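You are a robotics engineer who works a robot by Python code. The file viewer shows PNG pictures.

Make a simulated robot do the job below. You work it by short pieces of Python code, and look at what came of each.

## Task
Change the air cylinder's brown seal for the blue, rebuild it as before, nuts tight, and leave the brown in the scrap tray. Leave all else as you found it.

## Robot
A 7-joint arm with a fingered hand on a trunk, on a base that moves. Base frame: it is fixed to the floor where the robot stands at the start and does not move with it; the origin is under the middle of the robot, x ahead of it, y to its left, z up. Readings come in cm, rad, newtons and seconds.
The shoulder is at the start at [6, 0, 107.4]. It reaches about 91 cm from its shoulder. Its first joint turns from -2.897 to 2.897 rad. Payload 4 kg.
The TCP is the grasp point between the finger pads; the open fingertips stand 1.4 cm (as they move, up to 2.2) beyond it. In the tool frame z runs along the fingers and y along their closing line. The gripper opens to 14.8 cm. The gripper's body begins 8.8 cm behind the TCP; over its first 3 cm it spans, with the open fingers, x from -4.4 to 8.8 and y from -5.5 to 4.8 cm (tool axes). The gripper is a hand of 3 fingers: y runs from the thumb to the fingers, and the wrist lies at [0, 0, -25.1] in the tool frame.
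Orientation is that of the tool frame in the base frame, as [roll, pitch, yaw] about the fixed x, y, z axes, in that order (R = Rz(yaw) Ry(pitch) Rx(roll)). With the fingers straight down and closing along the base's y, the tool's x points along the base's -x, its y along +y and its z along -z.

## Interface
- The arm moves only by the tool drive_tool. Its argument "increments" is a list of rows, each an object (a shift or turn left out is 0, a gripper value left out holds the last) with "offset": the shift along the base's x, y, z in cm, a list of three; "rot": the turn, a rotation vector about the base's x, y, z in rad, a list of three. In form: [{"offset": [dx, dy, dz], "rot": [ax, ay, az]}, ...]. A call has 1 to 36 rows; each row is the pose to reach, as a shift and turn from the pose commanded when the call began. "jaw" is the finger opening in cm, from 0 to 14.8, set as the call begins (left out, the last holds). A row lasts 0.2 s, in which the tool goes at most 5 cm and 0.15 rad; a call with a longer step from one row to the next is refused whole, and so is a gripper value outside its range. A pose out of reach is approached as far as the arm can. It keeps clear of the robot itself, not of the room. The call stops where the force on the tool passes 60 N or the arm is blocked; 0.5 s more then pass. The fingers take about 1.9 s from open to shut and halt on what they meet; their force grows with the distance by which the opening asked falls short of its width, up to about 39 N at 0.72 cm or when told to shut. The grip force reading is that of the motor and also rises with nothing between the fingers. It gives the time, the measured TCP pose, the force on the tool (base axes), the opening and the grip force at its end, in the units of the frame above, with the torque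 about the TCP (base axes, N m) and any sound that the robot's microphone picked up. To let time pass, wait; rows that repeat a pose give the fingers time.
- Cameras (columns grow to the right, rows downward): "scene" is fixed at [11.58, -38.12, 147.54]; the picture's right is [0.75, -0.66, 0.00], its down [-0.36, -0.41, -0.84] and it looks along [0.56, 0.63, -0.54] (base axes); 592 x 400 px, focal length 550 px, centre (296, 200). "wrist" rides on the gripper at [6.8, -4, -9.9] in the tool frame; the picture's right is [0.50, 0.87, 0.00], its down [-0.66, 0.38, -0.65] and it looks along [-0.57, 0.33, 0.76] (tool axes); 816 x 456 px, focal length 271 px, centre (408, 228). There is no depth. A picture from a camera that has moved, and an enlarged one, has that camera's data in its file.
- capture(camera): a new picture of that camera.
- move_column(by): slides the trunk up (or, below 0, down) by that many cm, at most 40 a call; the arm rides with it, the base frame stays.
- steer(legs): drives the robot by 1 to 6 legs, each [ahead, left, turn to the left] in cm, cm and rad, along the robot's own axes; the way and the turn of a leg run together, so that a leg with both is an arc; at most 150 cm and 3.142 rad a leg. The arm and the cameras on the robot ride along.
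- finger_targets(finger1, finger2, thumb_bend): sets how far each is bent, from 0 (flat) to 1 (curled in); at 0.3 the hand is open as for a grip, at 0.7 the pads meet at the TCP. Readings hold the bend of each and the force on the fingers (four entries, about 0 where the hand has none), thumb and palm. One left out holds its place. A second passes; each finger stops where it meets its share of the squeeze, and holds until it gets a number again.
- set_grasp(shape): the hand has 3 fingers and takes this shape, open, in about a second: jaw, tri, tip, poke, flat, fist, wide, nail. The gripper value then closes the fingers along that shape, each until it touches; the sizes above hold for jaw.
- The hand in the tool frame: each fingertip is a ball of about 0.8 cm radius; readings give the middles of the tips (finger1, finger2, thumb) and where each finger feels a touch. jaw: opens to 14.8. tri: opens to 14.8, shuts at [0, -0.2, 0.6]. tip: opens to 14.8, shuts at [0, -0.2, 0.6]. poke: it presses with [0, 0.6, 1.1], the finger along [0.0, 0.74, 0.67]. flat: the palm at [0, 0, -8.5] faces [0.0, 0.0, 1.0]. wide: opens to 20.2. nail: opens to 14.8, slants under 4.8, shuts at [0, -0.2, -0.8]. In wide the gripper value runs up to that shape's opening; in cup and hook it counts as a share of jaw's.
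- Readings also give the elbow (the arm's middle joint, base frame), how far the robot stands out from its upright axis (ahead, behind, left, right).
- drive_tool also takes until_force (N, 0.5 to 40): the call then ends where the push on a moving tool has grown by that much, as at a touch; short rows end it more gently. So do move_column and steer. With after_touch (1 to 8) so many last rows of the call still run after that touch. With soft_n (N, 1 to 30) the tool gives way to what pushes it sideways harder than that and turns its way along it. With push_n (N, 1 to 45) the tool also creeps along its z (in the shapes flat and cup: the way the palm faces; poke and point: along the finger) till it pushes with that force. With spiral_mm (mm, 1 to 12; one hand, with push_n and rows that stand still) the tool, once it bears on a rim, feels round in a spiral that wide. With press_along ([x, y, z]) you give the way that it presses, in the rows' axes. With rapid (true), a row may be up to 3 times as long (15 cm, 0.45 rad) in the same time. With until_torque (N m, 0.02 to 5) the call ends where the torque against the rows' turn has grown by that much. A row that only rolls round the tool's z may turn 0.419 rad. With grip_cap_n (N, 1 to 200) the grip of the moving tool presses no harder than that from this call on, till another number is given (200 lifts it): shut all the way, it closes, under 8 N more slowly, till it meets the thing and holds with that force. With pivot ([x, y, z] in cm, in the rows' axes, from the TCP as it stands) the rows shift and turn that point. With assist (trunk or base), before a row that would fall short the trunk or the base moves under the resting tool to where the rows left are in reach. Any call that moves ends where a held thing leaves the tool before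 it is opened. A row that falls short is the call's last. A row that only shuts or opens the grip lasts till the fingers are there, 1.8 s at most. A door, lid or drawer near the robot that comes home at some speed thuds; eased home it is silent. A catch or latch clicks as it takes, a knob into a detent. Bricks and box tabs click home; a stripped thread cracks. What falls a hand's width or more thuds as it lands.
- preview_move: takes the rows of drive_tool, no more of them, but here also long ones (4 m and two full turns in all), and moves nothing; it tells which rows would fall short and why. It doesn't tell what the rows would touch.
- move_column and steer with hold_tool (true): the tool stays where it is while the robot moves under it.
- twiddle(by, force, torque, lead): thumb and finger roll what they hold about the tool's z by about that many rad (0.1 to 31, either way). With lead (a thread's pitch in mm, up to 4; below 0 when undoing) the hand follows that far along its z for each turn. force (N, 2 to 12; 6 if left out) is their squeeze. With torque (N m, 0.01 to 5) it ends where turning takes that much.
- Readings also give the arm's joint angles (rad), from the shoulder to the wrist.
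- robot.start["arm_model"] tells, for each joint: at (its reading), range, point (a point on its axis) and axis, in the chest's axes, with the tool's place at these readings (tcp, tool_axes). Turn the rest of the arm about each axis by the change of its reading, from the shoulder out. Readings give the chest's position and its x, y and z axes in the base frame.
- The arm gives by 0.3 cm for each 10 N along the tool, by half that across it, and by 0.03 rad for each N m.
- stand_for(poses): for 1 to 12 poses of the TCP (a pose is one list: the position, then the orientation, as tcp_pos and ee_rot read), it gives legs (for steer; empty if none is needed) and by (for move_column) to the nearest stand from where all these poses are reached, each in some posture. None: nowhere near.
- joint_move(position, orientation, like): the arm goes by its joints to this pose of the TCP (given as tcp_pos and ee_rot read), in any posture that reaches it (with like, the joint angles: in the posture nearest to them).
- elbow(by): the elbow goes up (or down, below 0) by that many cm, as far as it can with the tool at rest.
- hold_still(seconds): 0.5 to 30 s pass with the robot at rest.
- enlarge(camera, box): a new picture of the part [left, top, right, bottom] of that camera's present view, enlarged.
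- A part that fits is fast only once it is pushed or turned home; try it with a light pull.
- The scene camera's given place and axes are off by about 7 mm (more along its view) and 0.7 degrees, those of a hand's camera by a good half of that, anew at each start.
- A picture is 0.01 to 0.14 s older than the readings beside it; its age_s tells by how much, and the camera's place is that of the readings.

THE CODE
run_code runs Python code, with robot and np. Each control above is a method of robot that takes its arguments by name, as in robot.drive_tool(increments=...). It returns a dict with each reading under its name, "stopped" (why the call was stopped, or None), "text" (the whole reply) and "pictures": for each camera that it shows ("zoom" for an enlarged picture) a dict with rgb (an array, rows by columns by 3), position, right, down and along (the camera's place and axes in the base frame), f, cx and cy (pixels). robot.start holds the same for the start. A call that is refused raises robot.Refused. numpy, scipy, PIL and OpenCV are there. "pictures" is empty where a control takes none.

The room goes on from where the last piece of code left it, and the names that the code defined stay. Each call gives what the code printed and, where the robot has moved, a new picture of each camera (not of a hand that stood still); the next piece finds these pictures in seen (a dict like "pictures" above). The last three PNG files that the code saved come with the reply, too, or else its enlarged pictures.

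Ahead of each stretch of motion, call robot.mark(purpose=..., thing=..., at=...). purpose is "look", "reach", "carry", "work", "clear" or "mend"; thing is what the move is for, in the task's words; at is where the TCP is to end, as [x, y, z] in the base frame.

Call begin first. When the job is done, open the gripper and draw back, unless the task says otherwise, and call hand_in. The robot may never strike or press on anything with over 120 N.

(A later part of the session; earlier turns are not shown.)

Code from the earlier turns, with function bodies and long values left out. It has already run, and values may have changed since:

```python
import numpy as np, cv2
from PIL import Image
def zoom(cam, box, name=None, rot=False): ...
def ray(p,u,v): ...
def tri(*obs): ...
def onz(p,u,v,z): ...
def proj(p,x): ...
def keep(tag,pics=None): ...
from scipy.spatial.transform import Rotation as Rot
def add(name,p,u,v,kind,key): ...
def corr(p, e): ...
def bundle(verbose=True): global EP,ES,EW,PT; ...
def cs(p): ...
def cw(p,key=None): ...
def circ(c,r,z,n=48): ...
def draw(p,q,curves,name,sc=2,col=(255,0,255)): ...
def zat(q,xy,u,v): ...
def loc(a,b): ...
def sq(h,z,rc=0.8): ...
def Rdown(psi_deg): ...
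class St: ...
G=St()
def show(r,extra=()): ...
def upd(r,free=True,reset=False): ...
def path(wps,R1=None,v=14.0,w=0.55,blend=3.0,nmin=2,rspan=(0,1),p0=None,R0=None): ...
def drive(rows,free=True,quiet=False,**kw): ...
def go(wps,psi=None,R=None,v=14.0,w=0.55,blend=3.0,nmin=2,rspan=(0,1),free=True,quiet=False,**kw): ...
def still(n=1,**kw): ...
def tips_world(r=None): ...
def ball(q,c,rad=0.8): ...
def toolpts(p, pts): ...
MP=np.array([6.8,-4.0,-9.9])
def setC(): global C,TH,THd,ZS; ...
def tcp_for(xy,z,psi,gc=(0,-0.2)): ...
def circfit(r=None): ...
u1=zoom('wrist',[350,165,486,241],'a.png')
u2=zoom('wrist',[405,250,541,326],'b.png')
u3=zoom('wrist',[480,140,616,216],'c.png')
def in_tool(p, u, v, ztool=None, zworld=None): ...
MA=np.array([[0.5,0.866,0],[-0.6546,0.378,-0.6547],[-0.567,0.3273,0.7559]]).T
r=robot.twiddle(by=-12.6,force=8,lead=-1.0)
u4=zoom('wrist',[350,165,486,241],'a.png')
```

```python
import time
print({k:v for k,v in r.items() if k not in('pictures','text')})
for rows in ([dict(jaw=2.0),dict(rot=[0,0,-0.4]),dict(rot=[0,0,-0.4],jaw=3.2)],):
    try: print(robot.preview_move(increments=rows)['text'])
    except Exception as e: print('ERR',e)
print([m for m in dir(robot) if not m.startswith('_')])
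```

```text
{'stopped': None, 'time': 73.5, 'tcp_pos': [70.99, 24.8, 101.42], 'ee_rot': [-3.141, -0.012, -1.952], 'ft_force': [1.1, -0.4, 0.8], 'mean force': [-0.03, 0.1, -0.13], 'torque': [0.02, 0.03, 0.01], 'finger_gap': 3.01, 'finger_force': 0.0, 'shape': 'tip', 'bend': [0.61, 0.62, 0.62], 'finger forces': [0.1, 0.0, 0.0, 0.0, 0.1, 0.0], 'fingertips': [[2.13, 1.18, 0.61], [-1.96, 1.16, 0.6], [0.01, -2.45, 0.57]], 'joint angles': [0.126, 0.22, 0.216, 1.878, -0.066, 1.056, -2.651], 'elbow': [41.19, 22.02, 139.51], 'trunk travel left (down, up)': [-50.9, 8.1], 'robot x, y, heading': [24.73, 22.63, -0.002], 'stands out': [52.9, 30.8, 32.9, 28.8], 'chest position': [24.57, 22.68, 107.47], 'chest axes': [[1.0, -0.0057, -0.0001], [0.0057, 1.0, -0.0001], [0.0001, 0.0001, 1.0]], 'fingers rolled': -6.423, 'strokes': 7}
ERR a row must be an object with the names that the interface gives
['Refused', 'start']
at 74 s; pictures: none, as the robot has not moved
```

```python
G.R=Rot.from_euler('xyz',[-3.141,-0.010,-1.952]);G.nr=2
G.p=np.array([71.0,24.85,101.45]);G.n=2
psi=np.degrees(-1.952)
st=PT['studR'][:2].copy()
Rc=1.3
tip2=np.array([-0.866*3.1,0.5*3.1,0.6])
Rn=Rdown(psi);dirf=Rn.apply([-0.866,0.5,0])[:2]
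tg=np.r_[st+Rc*dirf-Rn.apply(tip2)[:2],103.15]
robot.mark(purpose='work',thing='nut',at=list(tg))
r=go([[G.p[0],G.p[1],103.0],tg],R=Rn,jaw=4.5,v=4,blend=0.8)
T=tips_world();print(T[1],T[1][:2]-st,np.linalg.norm(T[1][:2]-st))
x=zoom('wrist',[340,190,476,266],'a.png');x=zoom('scene',[270,110,369,177],'b.png')
```

```text
time=74.8 | stopped=None | tcp_pos=[71.47, 22.78, 103.06] | ee_rot=[-3.139, -0.004, -1.951] | ft_force=[-0.1, 0.8, 0.2] | torque=[0.01, 0.02, 0.02] | finger_gap=4.35 | finger_force=0.1 | finger forces=[0.0, 0.0, 0.1, 0.1, 0.0, 0.0] | fingertips=[[2.57, 1.58, 0.53], [-2.66, 1.51, 0.6], [0.01, -3.08, 0.6]] | joint angles=[0.166, 0.206, 0.201, 1.84, -0.049, 1.101, -2.716]
    joints allow a turn about the tool's z of : [5.934, -0.349]
    cmd [ 71.4   22.86 103.12] [-179.95   -0.08 -111.82]
[ 71.06  25.81 102.45] [-0.05  1.12] 1.1212489872234015
at 75 s; pictures: scene, wrist, a.png, b.png
```

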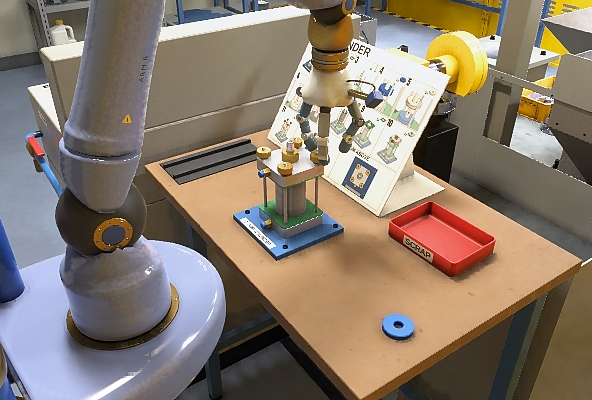

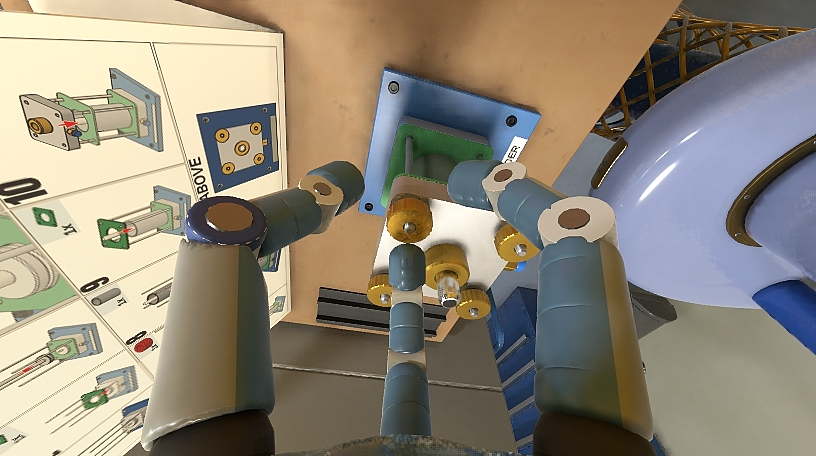

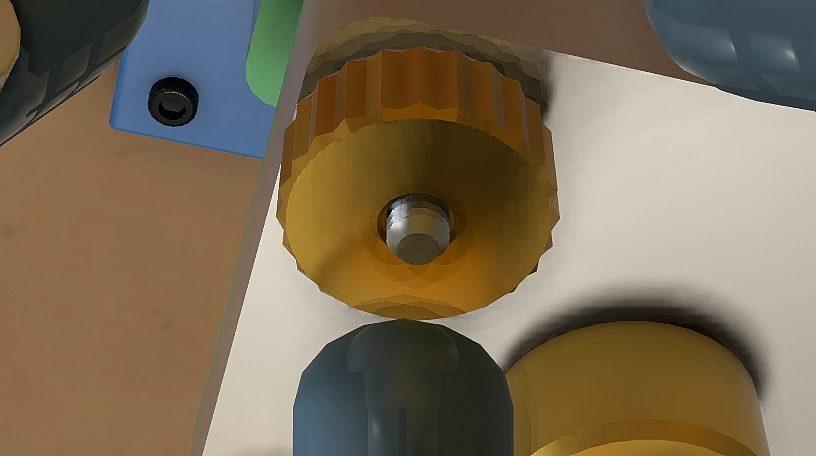

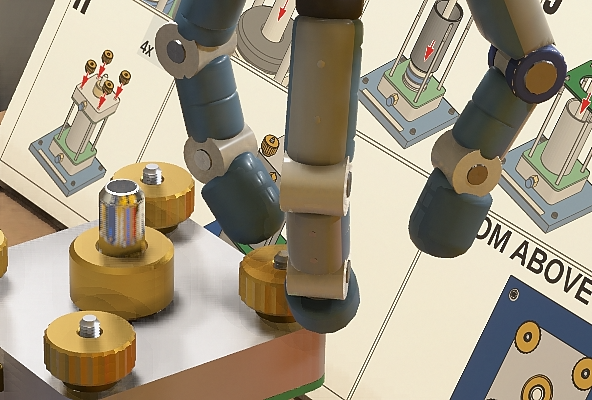

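```python
W4=seen['wrist'];keep('p4')
v1=zoom('wrist',[340,190,476,266])
add('studR',v1,418,248,'w',4);add('bolt3',v1,172,107,'w',4);bundle(False);setC()
s=in_tool(v1,418,248,-(ZS-G.p[2]));print('stud in tool',s,'tip-stud',np.array(G.last['fingertips'][1])-s)
def nut_drop(p,uvs,uvn):
    # stud top above nut top, from the two centres in a wrist picture
    q=cw(p);x=onz(q,*uvs,ZS);return round(ZS-zat(q,x,*uvn)[0],3)
print('protrusion before',nut_drop(u1,(331,328),(334,281)),'after',nut_drop(u4,(342,351),(342,312)),nut_drop(v1,(418,248),(416,217)))
r=go([G.p+[0,0,-0.9]],v=1.0,until_force=3)
print(tips_world()[1])
```

```text
stud in tool [-1.52  1.05  1.33] tip-stud [-1.14  0.46 -0.73]
protrusion before 0.593 after 0.483 0.443
time=76.2 | stopped=stopped in row 4: the force on the tool changed by as much as was asked; the commanded pose now lies on the row's line, as far along as the tool got | tcp_pos=[71.45, 22.77, 102.63] | ee_rot=[-3.139, -0.004, -1.951] | ft_force=[0.2, 0.1, 1.3] | torque=[0.07, -0.03, -0.01] | finger_gap=4.34 | finger_force=0.0 | finger forces=[0.0, 0.9, 0.0, 0.0, 0.1, 0.0] | fingertips=[[2.57, 1.58, 0.53], [-2.54, 1.56, 0.61], [0.01, -3.08, 0.6]] | joint angles=[0.164, 0.208, 0.201, 1.85, -0.051, 1.087, -2.712]
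    touch : [None, [-2.53, 1.43, 1.53], None]
    joints allow a turn about the tool's z of : [5.934, -0.349]
    stopped in row 4 : the force on the tool changed by as much as was asked; the commanded pose now lies on the row's line, as far along as the tool got
    cmd [ 71.45  22.77 102.63] [-179.95   -0.08 -111.82]
[ 70.94  25.7  102.01]
at 76 s; pictures: scene, wrist, 054_zoom.png
```

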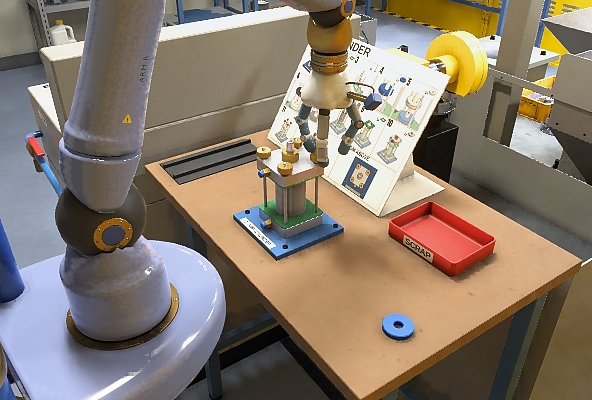

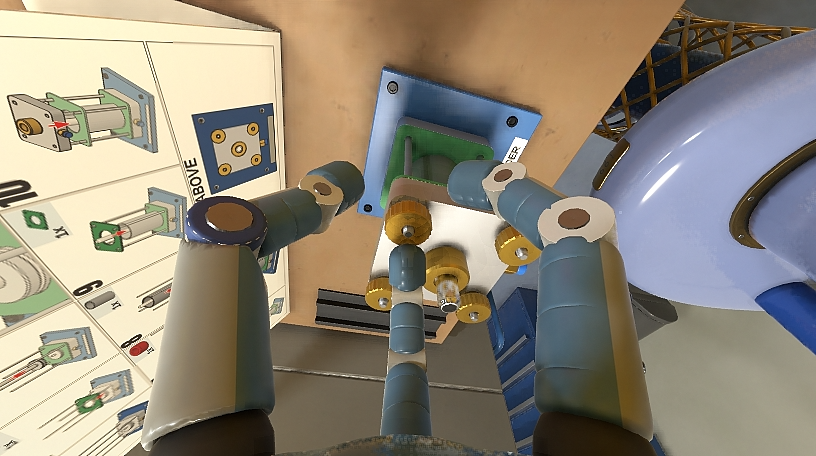

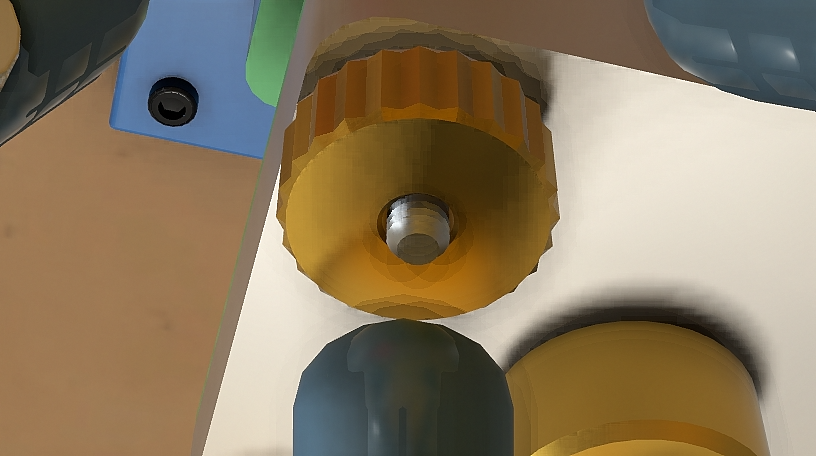

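```python
def crank(sb,turns,Rc=1.25,per=12,push=4,lead=0.1,quiet=False):
    # sb: stud minus fingertip (base xy); turns>0 is anticlockwise from above (undoing)
    R0=np.linalg.norm(sb);ph=np.arctan2(-sb[1],-sb[0]);n=int(round(abs(turns)*per));rows=[]
    for i in range(1,n+1):
        a=ph+2*np.pi*turns*i/n;R=R0+(Rc-R0)*min(1,i/4)
        rows.append(dict(offset=[float(sb[0]+R*np.cos(a)),float(sb[1]+R*np.sin(a)),float(lead*turns*i/n)]))
    r=drive(rows,push_n=push,quiet=quiet)
    return r,sb-np.array(rows[-1]['offset'][:2])
sb=G.R.apply(np.r_[s[:2]-np.array(G.last['fingertips'][1])[:2],0])[:2];print(sb)
t0=time.time()
r,sb=crank(sb,2);print(time.time()-t0, sb)
v2=zoom('wrist',[340,190,476,266],'a.png');x=zoom('scene',[270,110,369,177],'b.png')
```

```text
[ 0.09 -1.14]
time=81.5 | stopped=None | tcp_pos=[71.48, 22.61, 102.44] | ee_rot=[-3.137, 0.005, -1.953] | ft_force=[4.6, -4.6, 10.4] | torque=[0.21, 0.0, -0.09] | finger_gap=4.41 | finger_force=0.0 | finger forces=[0.0, 15.2, 0.1, 0.0, 0.0, 0.1] | fingertips=[[2.57, 1.58, 0.53], [-2.43, 1.28, 0.47], [0.01, -3.08, 0.6]] | joint angles=[0.171, 0.211, 0.201, 1.852, -0.042, 1.079, -2.719]
    touch : [None, [-2.22, 1.52, 1.3], None]
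    joints allow a turn about the tool's z of : [5.934, -0.349]
    cmd [ 71.48  22.61 102.44] [-179.95   -0.08 -111.82]
3.794952869415283 [ 0.1  -1.25]
at 82 s; pictures: scene, wrist, a.png, b.png
```

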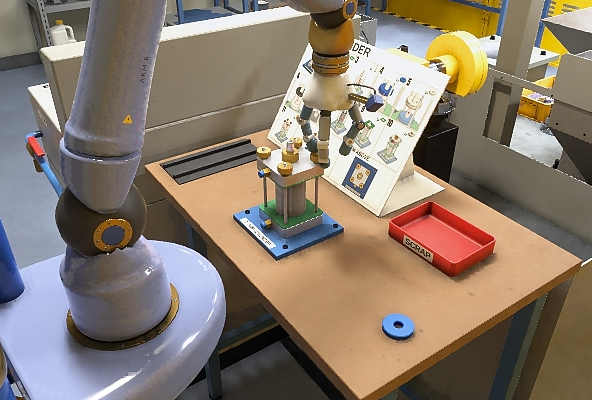

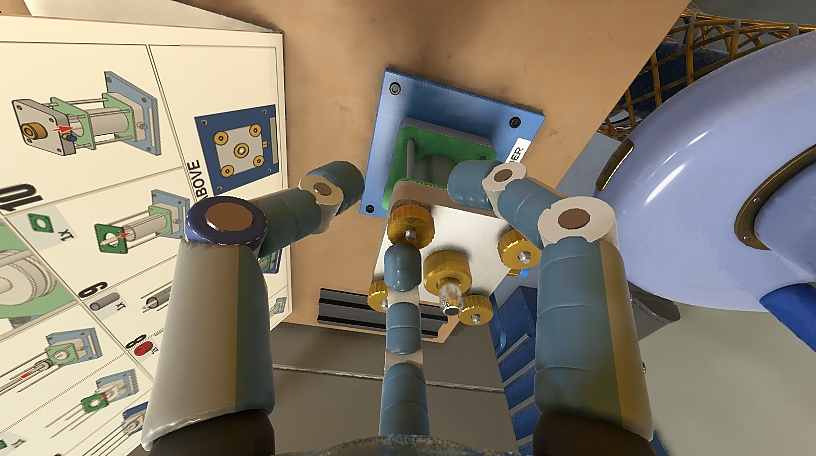

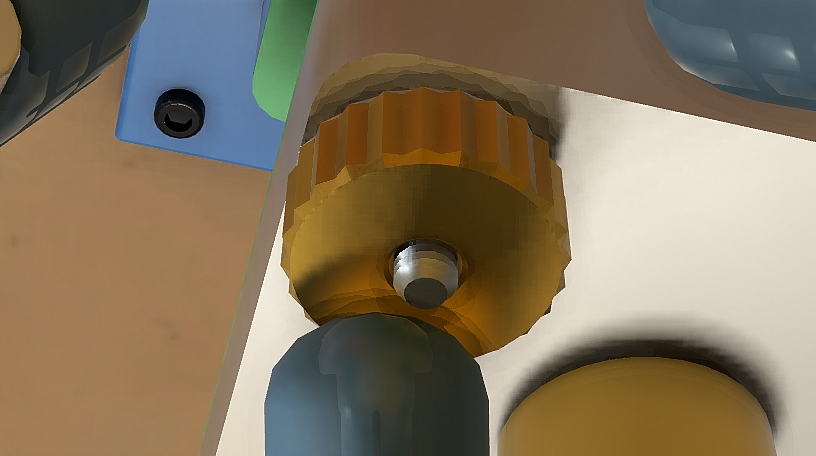

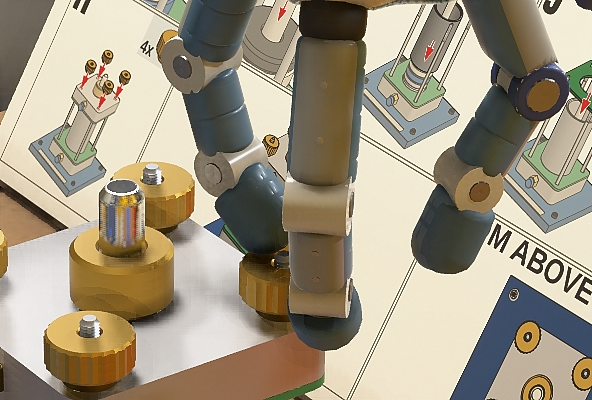

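```python
import os,glob
fs=sorted(glob.glob('*'));print(fs[-32:])
print('protrusion',nut_drop(v2,(426,292),(426,260)))
zs=[f for f in fs if 'zoom' in f and Image.open(f).size==(592,400)];print(zs[-6:])
ims=[np.array(Image.open(f).convert('RGB'))[220:340,215:335] for f in zs[-4:]]
im=cv2.resize(np.hstack(ims),None,fx=3.2,fy=3.2,interpolation=cv2.INTER_CUBIC)
for y in range(0,im.shape[0],32): im[y,::6]=(0,255,255)
Image.fromarray(im).save('a.png')
```

```text
['a.png', 'b.png', 'c.png', 'now.json', 'pics', 'printed.txt']
protrusion 0.433
[]
Traceback (most recent call last):
  File "code26", line 7, in <module>
    im=cv2.resize(np.hstack(ims),None,fx=3.2,fy=3.2,interpolation=cv2.INTER_CUBIC)
                  ~~~~~~~~~^^^^^
ValueError: need at least one array to concatenate
at 82 s; pictures: none, as the robot has not moved
```

```python
fs=sorted(glob.glob('pics/*'));print(fs[-24:])
zs=[f for f in fs if 'zoom' in f and f.endswith('png') and Image.open(f).size==(592,400)];print(zs[-6:])
ims=[np.array(Image.open(f).convert('RGB'))[220:340,215:335] for f in zs[-4:]]
im=cv2.resize(np.hstack(ims),None,fx=3.2,fy=3.2,interpolation=cv2.INTER_CUBIC)
for y in range(0,im.shape[0],32): im[y,::6]=(0,255,255)
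Image.fromarray(im).save('a.png')
```

```text
['pics/049_wrist.json', 'pics/049_wrist.png', 'pics/051_zoom.json', 'pics/051_zoom.png', 'pics/052_zoom.json', 'pics/052_zoom.png', 'pics/053_scene.json', 'pics/053_scene.png', 'pics/053_wrist.json', 'pics/053_wrist.png', 'pics/054_zoom.json', 'pics/054_zoom.png', 'pics/056_scene.json', 'pics/056_scene.png', 'pics/056_wrist.json', 'pics/056_wrist.png', 'pics/058_zoom.json', 'pics/058_zoom.png', 'pics/059_zoom.json', 'pics/059_zoom.png', 'pics/060_scene.json', 'pics/060_scene.png', 'pics/060_wrist.json', 'pics/060_wrist.png']
['pics/026_zoom.png', 'pics/035_zoom.png', 'pics/041_zoom.png', 'pics/048_zoom.png', 'pics/052_zoom.png', 'pics/059_zoom.png']
at 82 s; pictures: a.png
```

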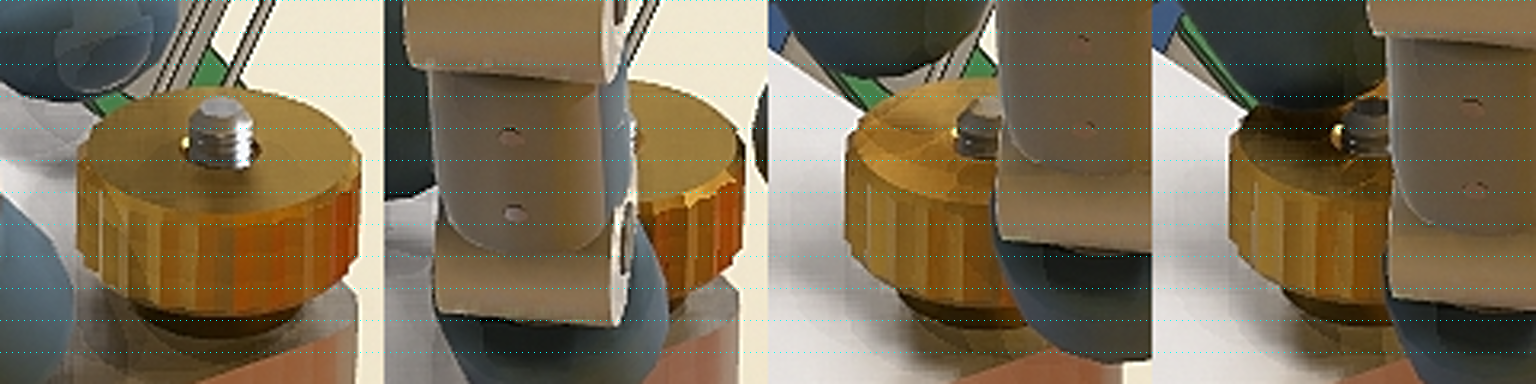

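```python
psi=218.6;Rn=Rdown(psi)
st=PT['studR'][:2].copy()
tip2=np.array([-2.66,1.51,0.6]);dirf=Rn.apply([-0.866,0.5,0])[:2]
G.p=G.p+[-0.05,0.05,-0.25]
tg=np.r_[st+2.45*dirf-Rn.apply(tip2)[:2],102.05]
robot.mark(purpose='work',thing='nut',at=list(tg))
r=go([G.p+[0,0,0.9],[tg[0],tg[1],103.0],tg],R=Rn,v=4,blend=0.6,rspan=(0.15,0.8),quiet=True,free=False)
upd(r,reset=True);show(r)
T=tips_world();print(T[1],T[1][:2]-st,np.linalg.norm(T[1][:2]-st))
v3=zoom('wrist',[340,180,476,256],'a.png')
```

```text
time=83.5 | stopped=None | tcp_pos=[70.56, 24.32, 101.91] | ee_rot=[3.14, -0.001, -2.46] | ft_force=[0.9, 0.4, 0.4] | torque=[0.03, 0.0, -0.04] | finger_gap=4.41 | finger_force=0.1 | finger forces=[0.1, 0.0, 0.0, 0.0, 0.0, 0.0] | fingertips=[[2.57, 1.58, 0.53], [-2.71, 1.68, 0.56], [0.01, -3.08, 0.6]] | joint angles=[0.098, 0.197, 0.161, 1.888, -0.035, 1.063, -2.18]
    joints allow a turn about the tool's z of : [5.411, -0.873]
[ 71.61  27.33 101.35] [0.68 2.76] 2.8475643101843464
at 84 s; pictures: scene, wrist, a.png
```

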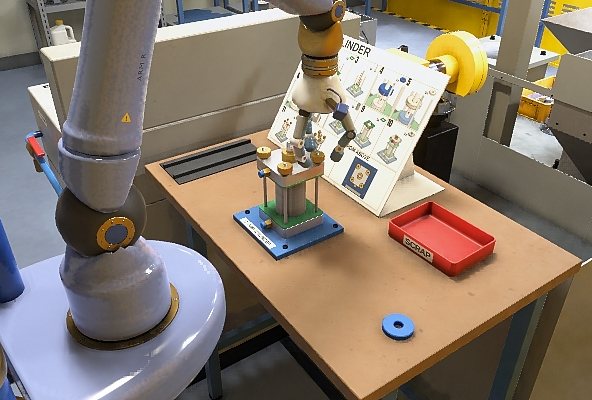

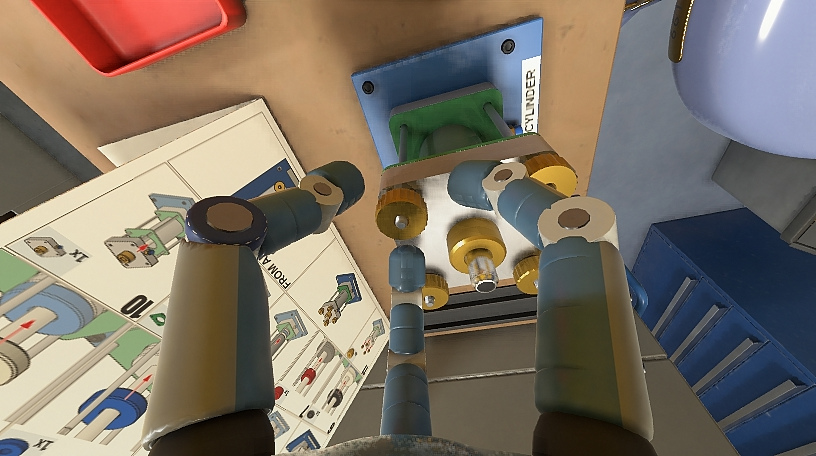

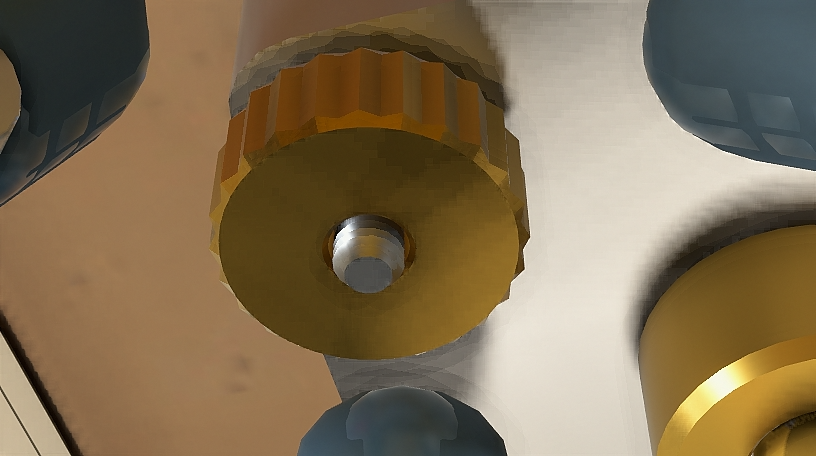

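```python
print('protrusion',nut_drop(v3,(369,273),(369,240)))
G.p[2]=101.95
s=in_tool(v3,369,273,-(ZS-G.p[2]));print('stud in tool',s, G.R.inv().apply(PT['studR']-G.p))
tip=np.array([-2.68,1.58,0.6])
sb=G.R.apply(np.r_[s[:2]-tip[:2],0])[:2];print(sb)
def orbit(sb,turns,Rc=1.8,per=12,lead=0.1,dz=0,quiet=False,Rend=None,ramp=3,**kw):
    R0=np.linalg.norm(sb);ph=np.arctan2(-sb[1],-sb[0]);n=int(round(abs(turns)*per));rows=[]
    for i in range(1,n+1):
        a=ph+2*np.pi*turns*i/n;k=min(1,i/ramp);R=R0+(Rc-R0)*k
        if Rend is not None and i>n-2: R=Rc+(Rend-Rc)*(i-n+2)/2
        rows.append(dict(offset=[float(sb[0]+R*np.cos(a)),float(sb[1]+R*np.sin(a)),float(dz*k+lead*turns*i/n)]))
    r=drive(rows,free=False,quiet=quiet,**kw)
    return r,sb-np.array(rows[-1]['offset'][:2])
r,sb=orbit(sb,2,Rc=1.85,per=14,dz=0.05,ramp=2)
v4=zoom('wrist',[340,180,476,256],'a.png');x=zoom('scene',[270,110,369,177],'b.png')
```

```text
protrusion 0.423
stud in tool [-0.49 -0.01  0.16] [-0.44 -0.03  0.16]
[-0.72 -2.61]
time=89.5 | stopped=None | tcp_pos=[70.31, 23.55, 102.52] | ee_rot=[3.142, -0.001, -2.46] | ft_force=[0.1, 0.4, -0.4] | torque=[-0.02, -0.02, -0.01] | finger_gap=4.42 | finger_force=0.2 | finger forces=[0.0, 0.1, 0.2, 0.0, 0.0, 0.0] | fingertips=[[2.57, 1.58, 0.53], [-2.66, 1.38, 0.56], [0.01, -3.08, 0.6]] | joint angles=[0.106, 0.185, 0.15, 1.888, -0.031, 1.072, -2.203]
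    joints allow a turn about the tool's z of : [5.411, -0.873]
    cmd [ 70.33  23.5  102.2 ] [-180.     0.  -141.4]
at 89 s; pictures: scene, wrist, a.png, b.png
```

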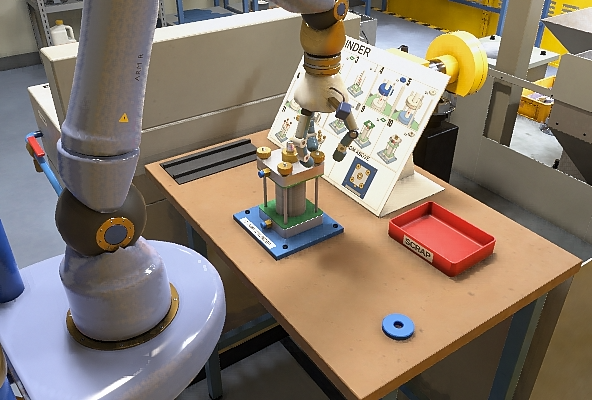

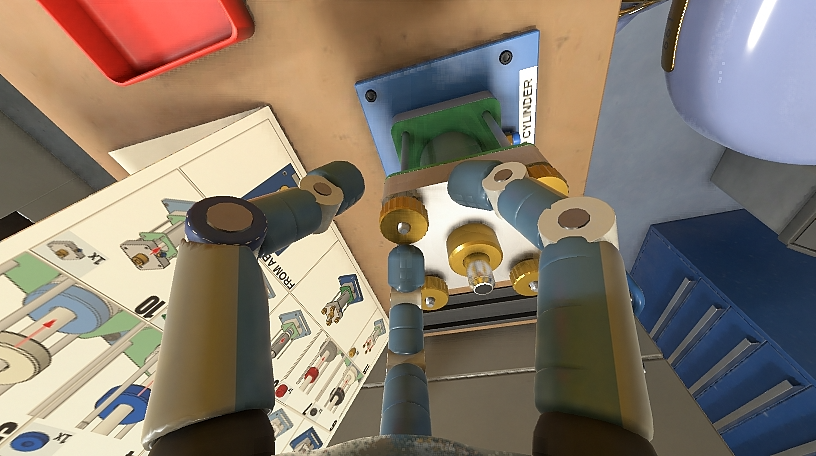

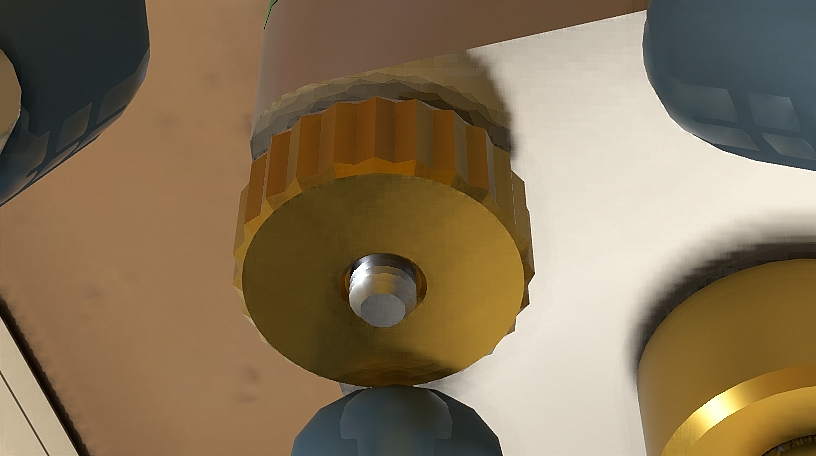

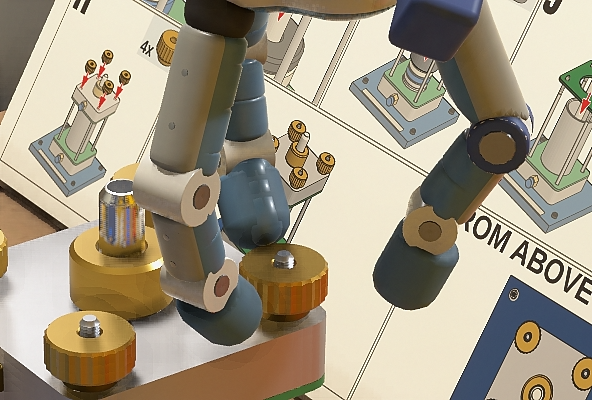

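```python
G.p[2]=102.4
s=in_tool(v4,382,309,-(ZS-G.p[2]));print('stud in tool',s, G.R.inv().apply(PT['studR']-G.p))
stR=G.p[:2]+G.R.apply(np.r_[s[:2],0])[:2];print(stR,PT['studR'])
stR=(stR+PT['studR'][:2])/2
robot.mark(purpose='work',thing='nut',at=[*stR,101.5])
r=go([[*stR,102.4],[*stR,101.5]],psi=188.6,v=4,blend=0.5,w=0.9)
r=still(1,jaw=2.2,free=False);print(circfit())
r=drive([dict(rot=[0,0,a]) for a in (0.25,0.6,0.9,1.05)],free=False);print(circfit())
v5=zoom('wrist',[340,170,476,246],'a.png')
```

```text
stud in tool [-1.13  0.47  0.61] [-1.13  0.47  0.61]
[70.93 24.57] [ 70.92  24.57 101.79]
time=90.9 | stopped=None | tcp_pos=[70.84, 24.44, 101.26] | ee_rot=[-3.141, -0.005, -2.991] | ft_force=[0.6, -0.6, -0.7] | torque=[-0.02, 0.01, -0.01] | finger_gap=4.42 | finger_force=0.0 | finger forces=[0.0, 0.0, 0.1, 0.0, 0.1, 0.0] | fingertips=[[2.57, 1.58, 0.53], [-2.66, 1.38, 0.56], [0.01, -3.08, 0.6]] | joint angles=[0.038, 0.213, 0.103, 1.887, -0.026, 1.047, -1.653]
    joints allow a turn about the tool's z of : [4.887, -1.396]
    cmd [ 70.88  24.5  101.38] [-179.99   -0.07 -171.39]
time=93.0 | stopped=None | tcp_pos=[70.8, 24.44, 101.28] | ee_rot=[3.141, -0.003, -2.987] | ft_force=[3.5, 0.8, -0.6] | torque=[-0.01, 0.0, 0.0] | finger_gap=2.58 | finger_force=19.1 | finger forces=[13.6, 15.9, 0.0, 0.1, 12.1, 0.0] | fingertips=[[1.45, 0.76, 0.39], [-1.82, 0.86, 0.44], [0.0, -1.62, 0.31]] | joint angles=[0.04, 0.208, 0.103, 1.89, -0.024, 1.045, -1.656]
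    mean force : [0.8, 0.21, -0.03]
    touch : [[1.05, 0.61, 0.42], [-1.32, 0.85, 0.45], [-0.05, -1.09, 0.4]]
    joints allow a turn about the tool's z of : [4.887, -1.396]
    cmd [ 70.88  24.5  101.38] [-179.99   -0.07 -171.39]
(array([-0.21,  0.14]), np.float64(1.7689383467359427), np.float64(0.38000000000000006))
time=94.2 | stopped=None | tcp_pos=[71.04, 24.5, 101.25] | ee_rot=[-3.14, -0.002, -1.938] | ft_force=[5.4, -1.0, 0.0] | torque=[-0.01, -0.07, -0.05] | finger_gap=2.5 | finger_force=17.2 | finger forces=[14.7, 16.3, 0.0, 0.0, 15.8, 0.0] | fingertips=[[1.52, 0.72, 0.39], [-1.82, 0.86, 0.44], [-0.02, -1.68, 0.45]] | joint angles=[0.15, 0.215, 0.232, 1.888, -0.059, 1.044, -2.674]
    touch : [[0.97, 0.56, 0.4], [-1.26, 0.74, 0.53], [0.04, -1.16, 0.46]]
    joints allow a turn about the tool's z of : [5.934, -0.349]
    cmd [ 70.88  24.5  101.38] [-179.99   -0.07 -111.23]
(array([-0.18,  0.12]), np.float64(1.802599068213195), np.float64(0.4266666666666667))
at 94 s; pictures: scene, wrist, a.png
```

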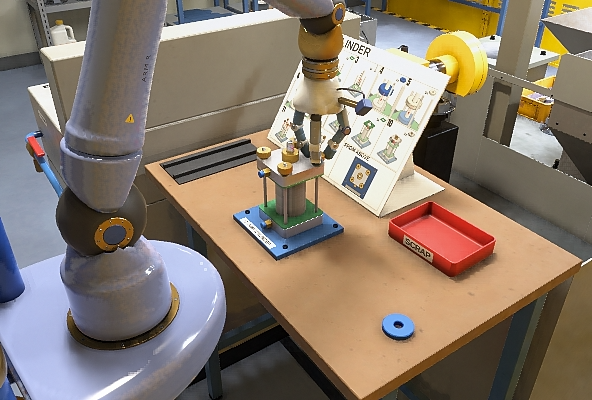

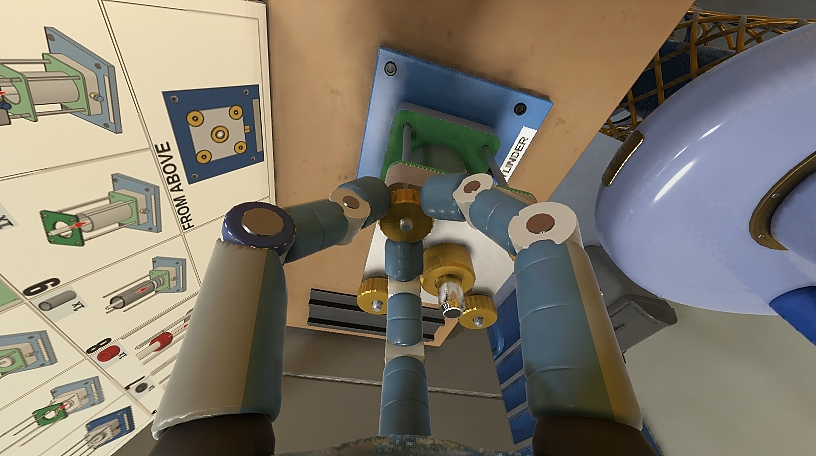

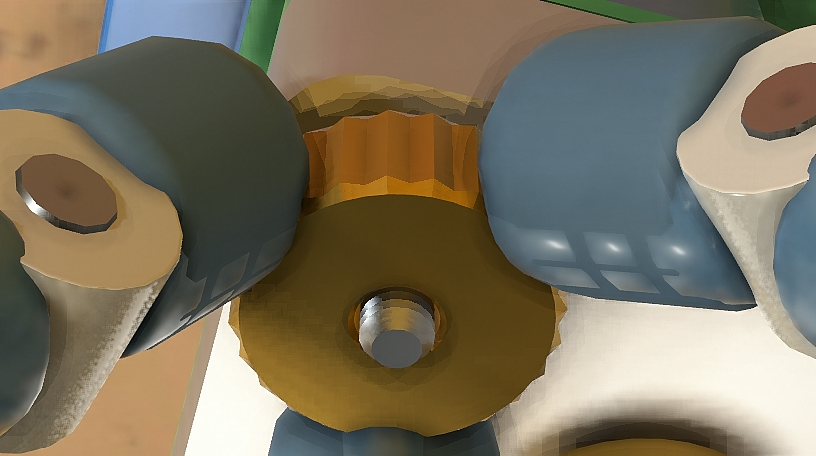

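```python
def stroke(a,dz=0.0,jaw=2.2,hold=1,**kw):
    fr=[0]*hold+[0.33,0.68,1.0]
    rows=[dict(offset=[0,0,float(dz*f)],rot=[0,0,float(a*f)]) for f in fr]
    return drive(rows,free=False,quiet=True,jaw=jaw,**kw)
def back(a,jaw=3.2,d=(0,0,0),hold=1):
    fr=[0]*hold+[0.33,0.68,1.0]
    rows=[dict(offset=[float(x*f) for x in d],rot=[0,0,float(-a*f)]) for f in fr]
    return drive(rows,free=True,quiet=True,jaw=jaw)
def brief(r): 
    c,rr,z=circfit(r);return f"t={r['time']} F={r['ft_force']} Tz={r['torque'][2]} gap={r['finger_gap']} ff={r['finger forces']} r={rr:.2f} c={c} z={r['tcp_pos'][2]} {r['stopped'] or ''}"
A=1.05
r=back(A,d=(0.08,0,0.1));print(brief(r))
for i in range(18):
    r=stroke(A,0.1*A/6.283)
    if i<3 or i%5==0: print('s',brief(r))
    if r['stopped']: break
    if i<17:
        r=back(A)
        if i<3 or i%5==0: print('b',brief(r))
        if r['stopped']: break
print(G.p)
v6=zoom('wrist',[340,170,476,246],'a.png');x=zoom('scene',[270,110,369,177],'b.png')
```

```text
t=96.9 F=[-0.7, 0.3, 0.6] Tz=0.03 gap=3.02 ff=[0.2, 0.6, 0.0, 0.1, 0.0, 0.0] r=2.04 c=[-0.06  0.13] z=101.62 
s t=98.6 F=[1.4, -1.8, 0.1] Tz=-0.04 gap=2.76 ff=[25.6, 28.2, 0.0, 0.0, 29.6, 0.0] r=1.72 c=[-0.18  0.2 ] z=101.29 
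b t=100.8 F=[-4.0, -1.4, 1.8] Tz=0.02 gap=3.22 ff=[3.8, 0.7, 0.1, 0.1, 0.9, 0.0] r=1.99 c=[-0.16  0.13] z=101.54 
s t=102.3 F=[1.6, 1.2, -0.2] Tz=-0.03 gap=2.89 ff=[31.5, 36.4, 0.1, 0.0, 31.6, 0.0] r=1.76 c=[-0.16  0.19] z=101.51 
b t=103.7 F=[-2.8, -1.7, 1.1] Tz=0.04 gap=3.18 ff=[3.0, 0.9, 0.0, 0.0, 1.4, 0.1] r=1.98 c=[-0.05  0.16] z=101.43 
s t=105.2 F=[1.4, -1.2, -0.2] Tz=-0.02 gap=2.84 ff=[30.9, 35.3, 0.0, 0.0, 31.7, 0.0] r=1.74 c=[-0.3   0.17] z=101.52 
b t=106.5 F=[-2.4, -2.3, 0.0] Tz=0.02 gap=3.19 ff=[3.0, 0.4, 0.0, 0.0, 1.5, 0.0] r=1.99 c=[-0.23  0.26] z=101.47 
s t=115.8 F=[3.0, 4.6, 0.6] Tz=-0.01 gap=2.62 ff=[18.3, 19.0, 0.0, 0.0, 19.1, 0.1] r=1.82 c=[-0.14  0.16] z=101.48 
b t=117.9 F=[-0.3, 0.1, 0.5] Tz=0.02 gap=3.07 ff=[0.6, 0.3, 0.0, 0.0, 0.0, 0.1] r=2.05 c=[0.01 0.13] z=101.52 
s t=133.7 F=[1.3, 2.5, 0.6] Tz=-0.05 gap=2.73 ff=[21.7, 26.4, 0.0, 0.0, 23.5, 0.0] r=1.79 c=[-0.1   0.05] z=101.64 
b t=135.4 F=[-0.9, 2.1, -0.2] Tz=0.01 gap=3.2 ff=[0.8, 1.0, 0.0, 0.0, 0.3, 0.0] r=2.07 c=[-0.05  0.14] z=101.61 
s t=151.0 F=[1.7, 2.9, -1.1] Tz=-0.07 gap=2.71 ff=[21.0, 23.2, 0.1, 0.1, 19.2, 0.0] r=1.75 c=[-0.09  0.16] z=101.53 
b t=152.7 F=[0.8, 0.5, 0.2] Tz=0.05 gap=3.3 ff=[0.8, 1.4, 0.1, 0.1, 0.6, 0.0] r=2.01 c=[-0.06  0.17] z=101.76 
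[ 70.98  24.5  101.82]
at 158 s; pictures: scene, wrist, a.png, b.png
```

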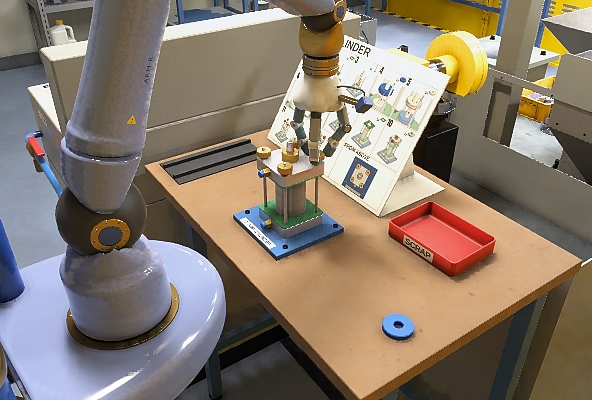

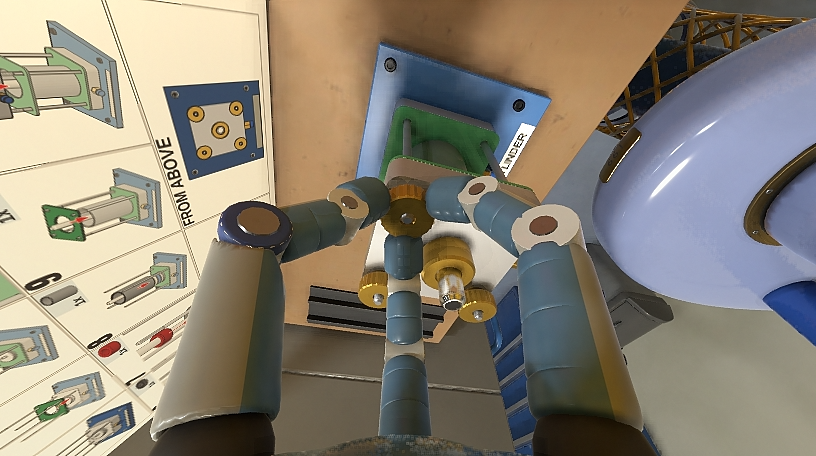

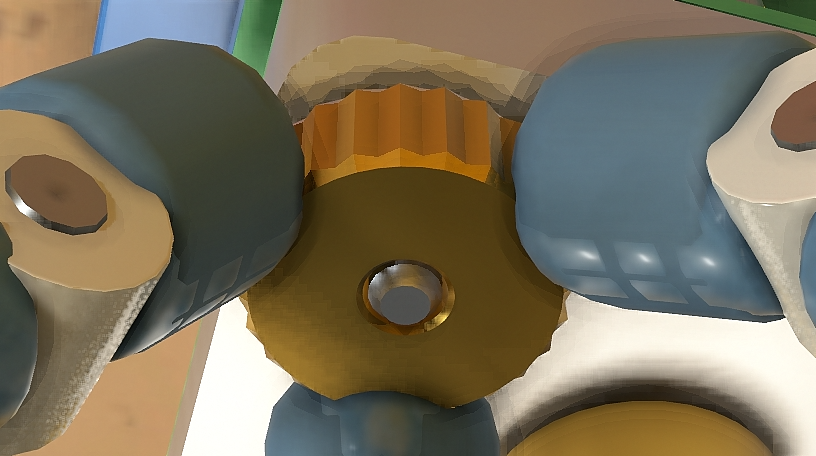

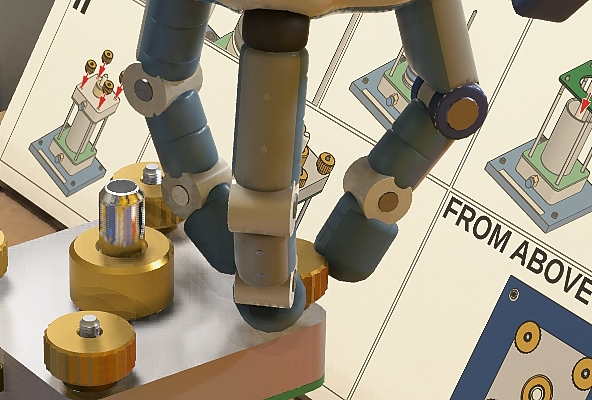

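```python
print('protrusion',nut_drop(v6,(406,303),(406,296)))
def pull(h=0.3):
    r=drive([dict(offset=[0,0,h*f]) for f in (0.5,1,1,1,1)],free=False,quiet=True)
    print('pull',r.get('mean force'),brief(r));return r
r=pull(0.3)
v7=zoom('wrist',[340,170,476,246],'a.png')
```

```text
protrusion 0.083
pull [1.3, 4.68, -7.02] t=159.4 F=[1.7, 5.2, -6.4] Tz=-0.03 gap=2.62 ff=[19.9, 18.6, 0.0, 0.1, 19.0, 0.1] r=1.77 c=[-0.    0.09] z=101.73
at 159 s; pictures: scene, wrist, a.png
```

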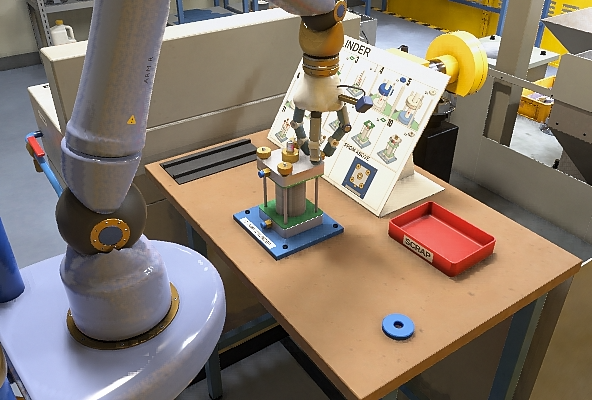

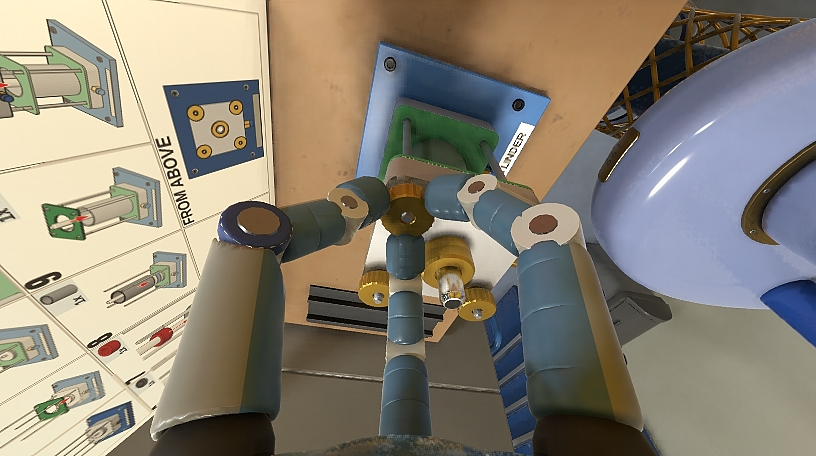

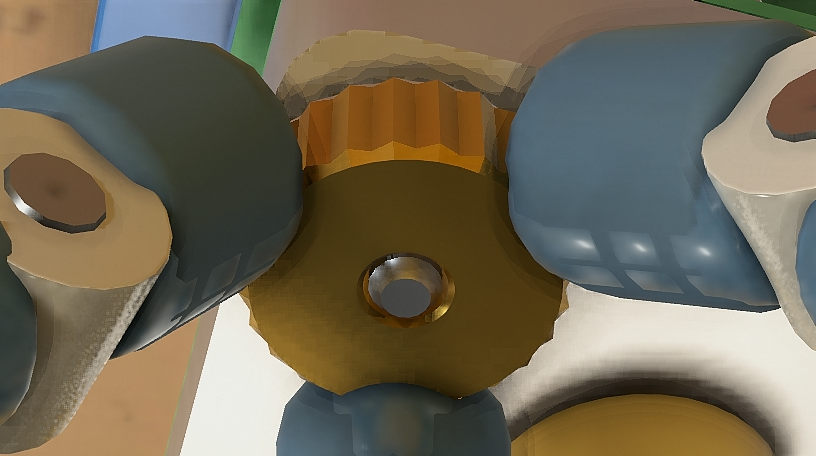

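```python
PULL=0.2
def undo(nmax,A=1.05,first_d=(0,0,-PULL),start_back=True,jaw_open=3.6,verbose=4):
    n=0
    for i in range(nmax):
        if i>0 or start_back:
            r=back(A,jaw=jaw_open,d=first_d if i==0 else (0,0,-PULL))
            if i%verbose==0: print('b',brief(r))
            if r['stopped']: return 'stopped',n
        r=stroke(A,0.1*A/6.283+PULL);n+=1
        if i%verbose==0: print('s',i,brief(r))
        if r['stopped']: return 'stopped',n
        if r['ft_force'][2]>-1.6:
            print('light',i,brief(r))
            return 'light',n
    return 'more',n
print(undo(18,first_d=(0.03,0.06,-0.33),verbose=2))
print(G.p)
v7=zoom('wrist',[340,170,476,246],'a.png')
```

```text
b t=162.2 F=[-0.7, -0.2, 0.2] Tz=0.0 gap=3.56 ff=[0.0, 0.0, 0.0, 0.0, 0.1, 0.0] r=2.53 c=[ 0.04 -0.05] z=101.82 
s 0 t=163.8 F=[0.8, 2.4, -4.7] Tz=-0.03 gap=2.58 ff=[14.6, 16.3, 0.0, 0.0, 13.7, 0.0] r=1.80 c=[-0.01  0.13] z=101.75 
b t=170.7 F=[0.4, 0.1, 1.0] Tz=-0.01 gap=3.74 ff=[0.0, 0.1, 0.1, 0.1, 0.0, 0.0] r=2.57 c=[0.02 0.  ] z=101.82 
s 2 t=172.6 F=[0.9, 1.1, -0.2] Tz=0.02 gap=2.66 ff=[19.8, 19.2, 0.0, 0.0, 19.0, 0.0] r=1.80 c=[0.   0.04] z=102.19 
light 2 t=172.6 F=[0.9, 1.1, -0.2] Tz=0.02 gap=2.66 ff=[19.8, 19.2, 0.0, 0.0, 19.0, 0.0] r=1.80 c=[0.   0.04] z=102.19 
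('light', 3)
[ 71.05  24.56 102.05]
at 173 s; pictures: scene, wrist, a.png
```

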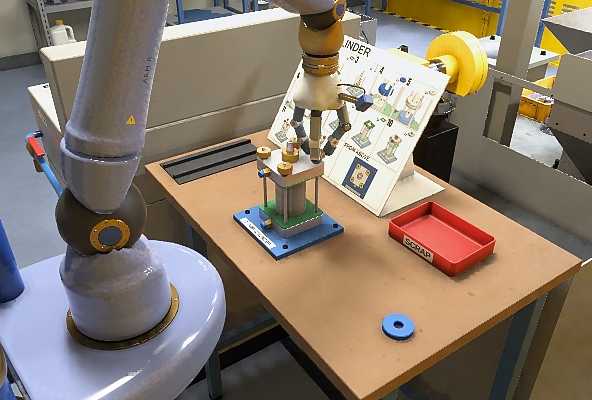

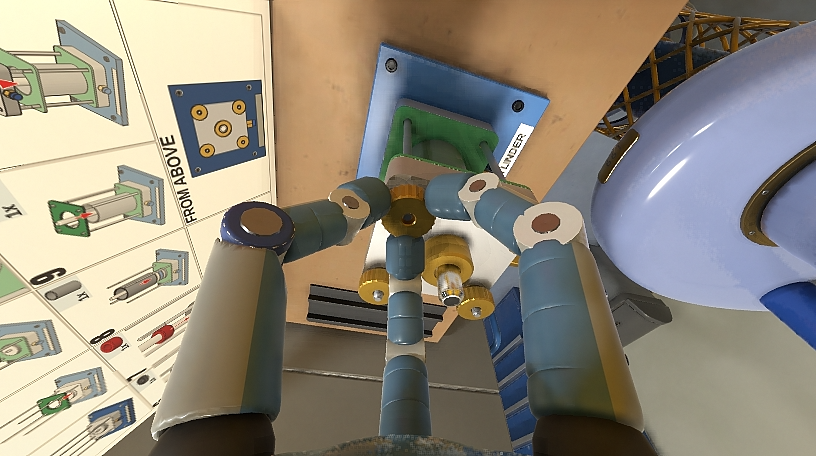

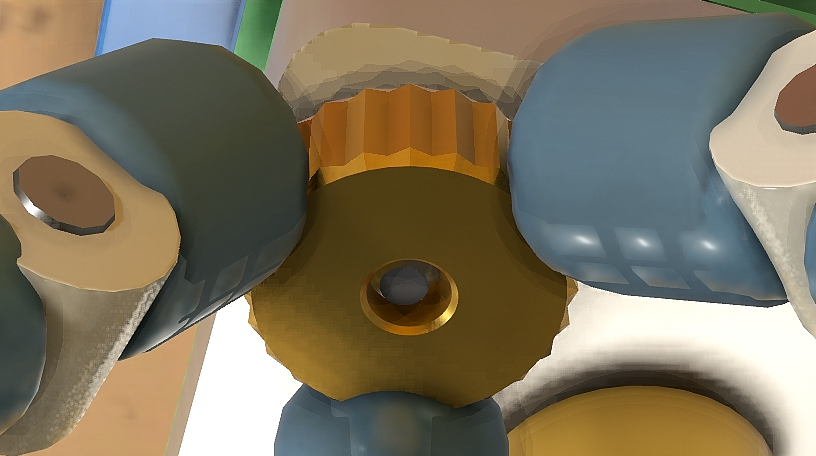

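```python
def drive(rows,free=True,quiet=False,**kw):
    r=robot.drive_tool(increments=rows,**kw)
    off=np.array(rows[-1].get('offset',[0,0,0]),float);rot=np.array(rows[-1].get('rot',[0,0,0]),float)
    p=np.array(r['tcp_pos']);G.last=r
    if r['stopped'] and 'changed by as much' in r['stopped'] and 'push_n' not in kw:
        P=np.array([[0,0,0]]+[x.get('offset',[0,0,0]) for x in rows],float);Q=np.array([[0,0,0]]+[x.get('rot',[0,0,0]) for x in rows],float)
        t=np.linspace(0,len(rows),400);ii=np.arange(len(rows)+1)
        X=np.array([np.interp(t,ii,P[:,k]) for k in range(3)]).T;Y=np.array([np.interp(t,ii,Q[:,k]) for k in range(3)]).T
        Rm=Rot.from_euler('xyz',r['ee_rot']);dr=(Rm*G.R.inv()).as_rotvec()
        j=np.argmin(np.linalg.norm(G.p+X-p,axis=1)**2+(25*np.linalg.norm(Y-dr,axis=1))**2)
        G.p=G.p+X[j];G.R=Rot.from_rotvec(Y[j])*G.R;G.n=min(G.n,2)
    elif r['stopped'] or 'soft_n' in kw or 'spiral_mm' in kw:
        upd(r,reset=True)
        if np.linalg.norm(rot)>0.02 or 'soft_n' in kw: G.R=Rot.from_euler('xyz',r['ee_rot']);G.nr=1
    elif 'push_n' in kw:
        G.p=G.p+off;G.p[2]=p[2]-0.03*r['ft_force'][2];G.R=Rot.from_rotvec(rot)*G.R;G.n=min(G.n,2)
    else:
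        G.p=G.p+off;G.R=Rot.from_rotvec(rot)*G.R;upd(r,free)
    if not quiet: print(line(r))
    return r
def line(r):
    s=f"t={r['time']} p={r['tcp_pos']} cmd={G.p} rpy={np.degrees(r['ee_rot']).round(1)} F={r['ft_force']} T={r['torque']} gap={r['finger_gap']} ff={[r['finger forces'][i] for i in (0,1,4,5)]} tips={r['fingertips']} j7={r['joint angles'][6]}"
    for k in r:
        if k in('mean force','touch') or (k not in robot.start and 'joints allow' not in k and 'stopped in' not in k): s+=f' {k}={r[k]}'
    if r['stopped']: s+=' STOP:'+r['stopped'][:90]
    return s
def down(d,f=3,v=2.0,**kw):
    n=max(2,int(np.ceil(d/v/0.2)))
    return drive([dict(offset=[0,0,-d*(i+1)/n]) for i in range(n)],until_force=f,**kw)
ZT=85.3
STUD={'R':G.p[:2].copy()}
SPOT={k:loc(a,14) for k,a in zip('RBLF',(8,2,-4,-10))}
robot.mark(purpose='carry',thing='nut',at=[*SPOT['R'],ZT+1.6])
p=G.p.copy()
r=go([[p[0],p[1],106.5],[*SPOT['R'],106.5],[*SPOT['R'],ZT+2.7]],psi=158.6,v=13,blend=[2.0,6],rspan=(0.1,0.75))
r=down(1.6,3)
x=zoom('wrist',[310,140,510,252],'a.png')
```

```text
t=177.7 p=[77.4, 41.39, 87.98] cmd=[77.41 41.42 88.  ] rpy=[179.9  -0.3 159.1] F=[-0.2, -0.9, 0.1] T=[-0.01, 0.01, -0.01] gap=2.66 ff=[21.6, 22.2, 17.4, 0.0] tips=[[1.79, 0.88, 0.33], [-1.64, 0.91, 0.39], [-0.03, -1.53, 0.31]] j7=-0.735 touch=[[1.1, 0.75, 0.47], [-1.2, 0.74, 0.45], [0.12, -1.1, 0.39]]
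t=179.1 p=[77.45, 41.44, 86.89] cmd=[77.41 41.42 86.89] rpy=[179.9  -0.3 159.1] F=[0.0, -0.5, 0.8] T=[-0.02, -0.02, 0.02] gap=2.61 ff=[22.3, 21.9, 17.2, 0.1] tips=[[1.63, 0.99, 0.39], [-1.64, 0.91, 0.39], [-0.03, -1.53, 0.31]] j7=-0.731 touch=[[1.24, 0.82, 0.44], [-1.12, 0.69, 0.41], [0.09, -1.15, 0.45]] STOP:stopped in row 4: the force on the tool changed by as much as was asked; the commanded pos
at 179 s; pictures: scene, wrist, a.png
```

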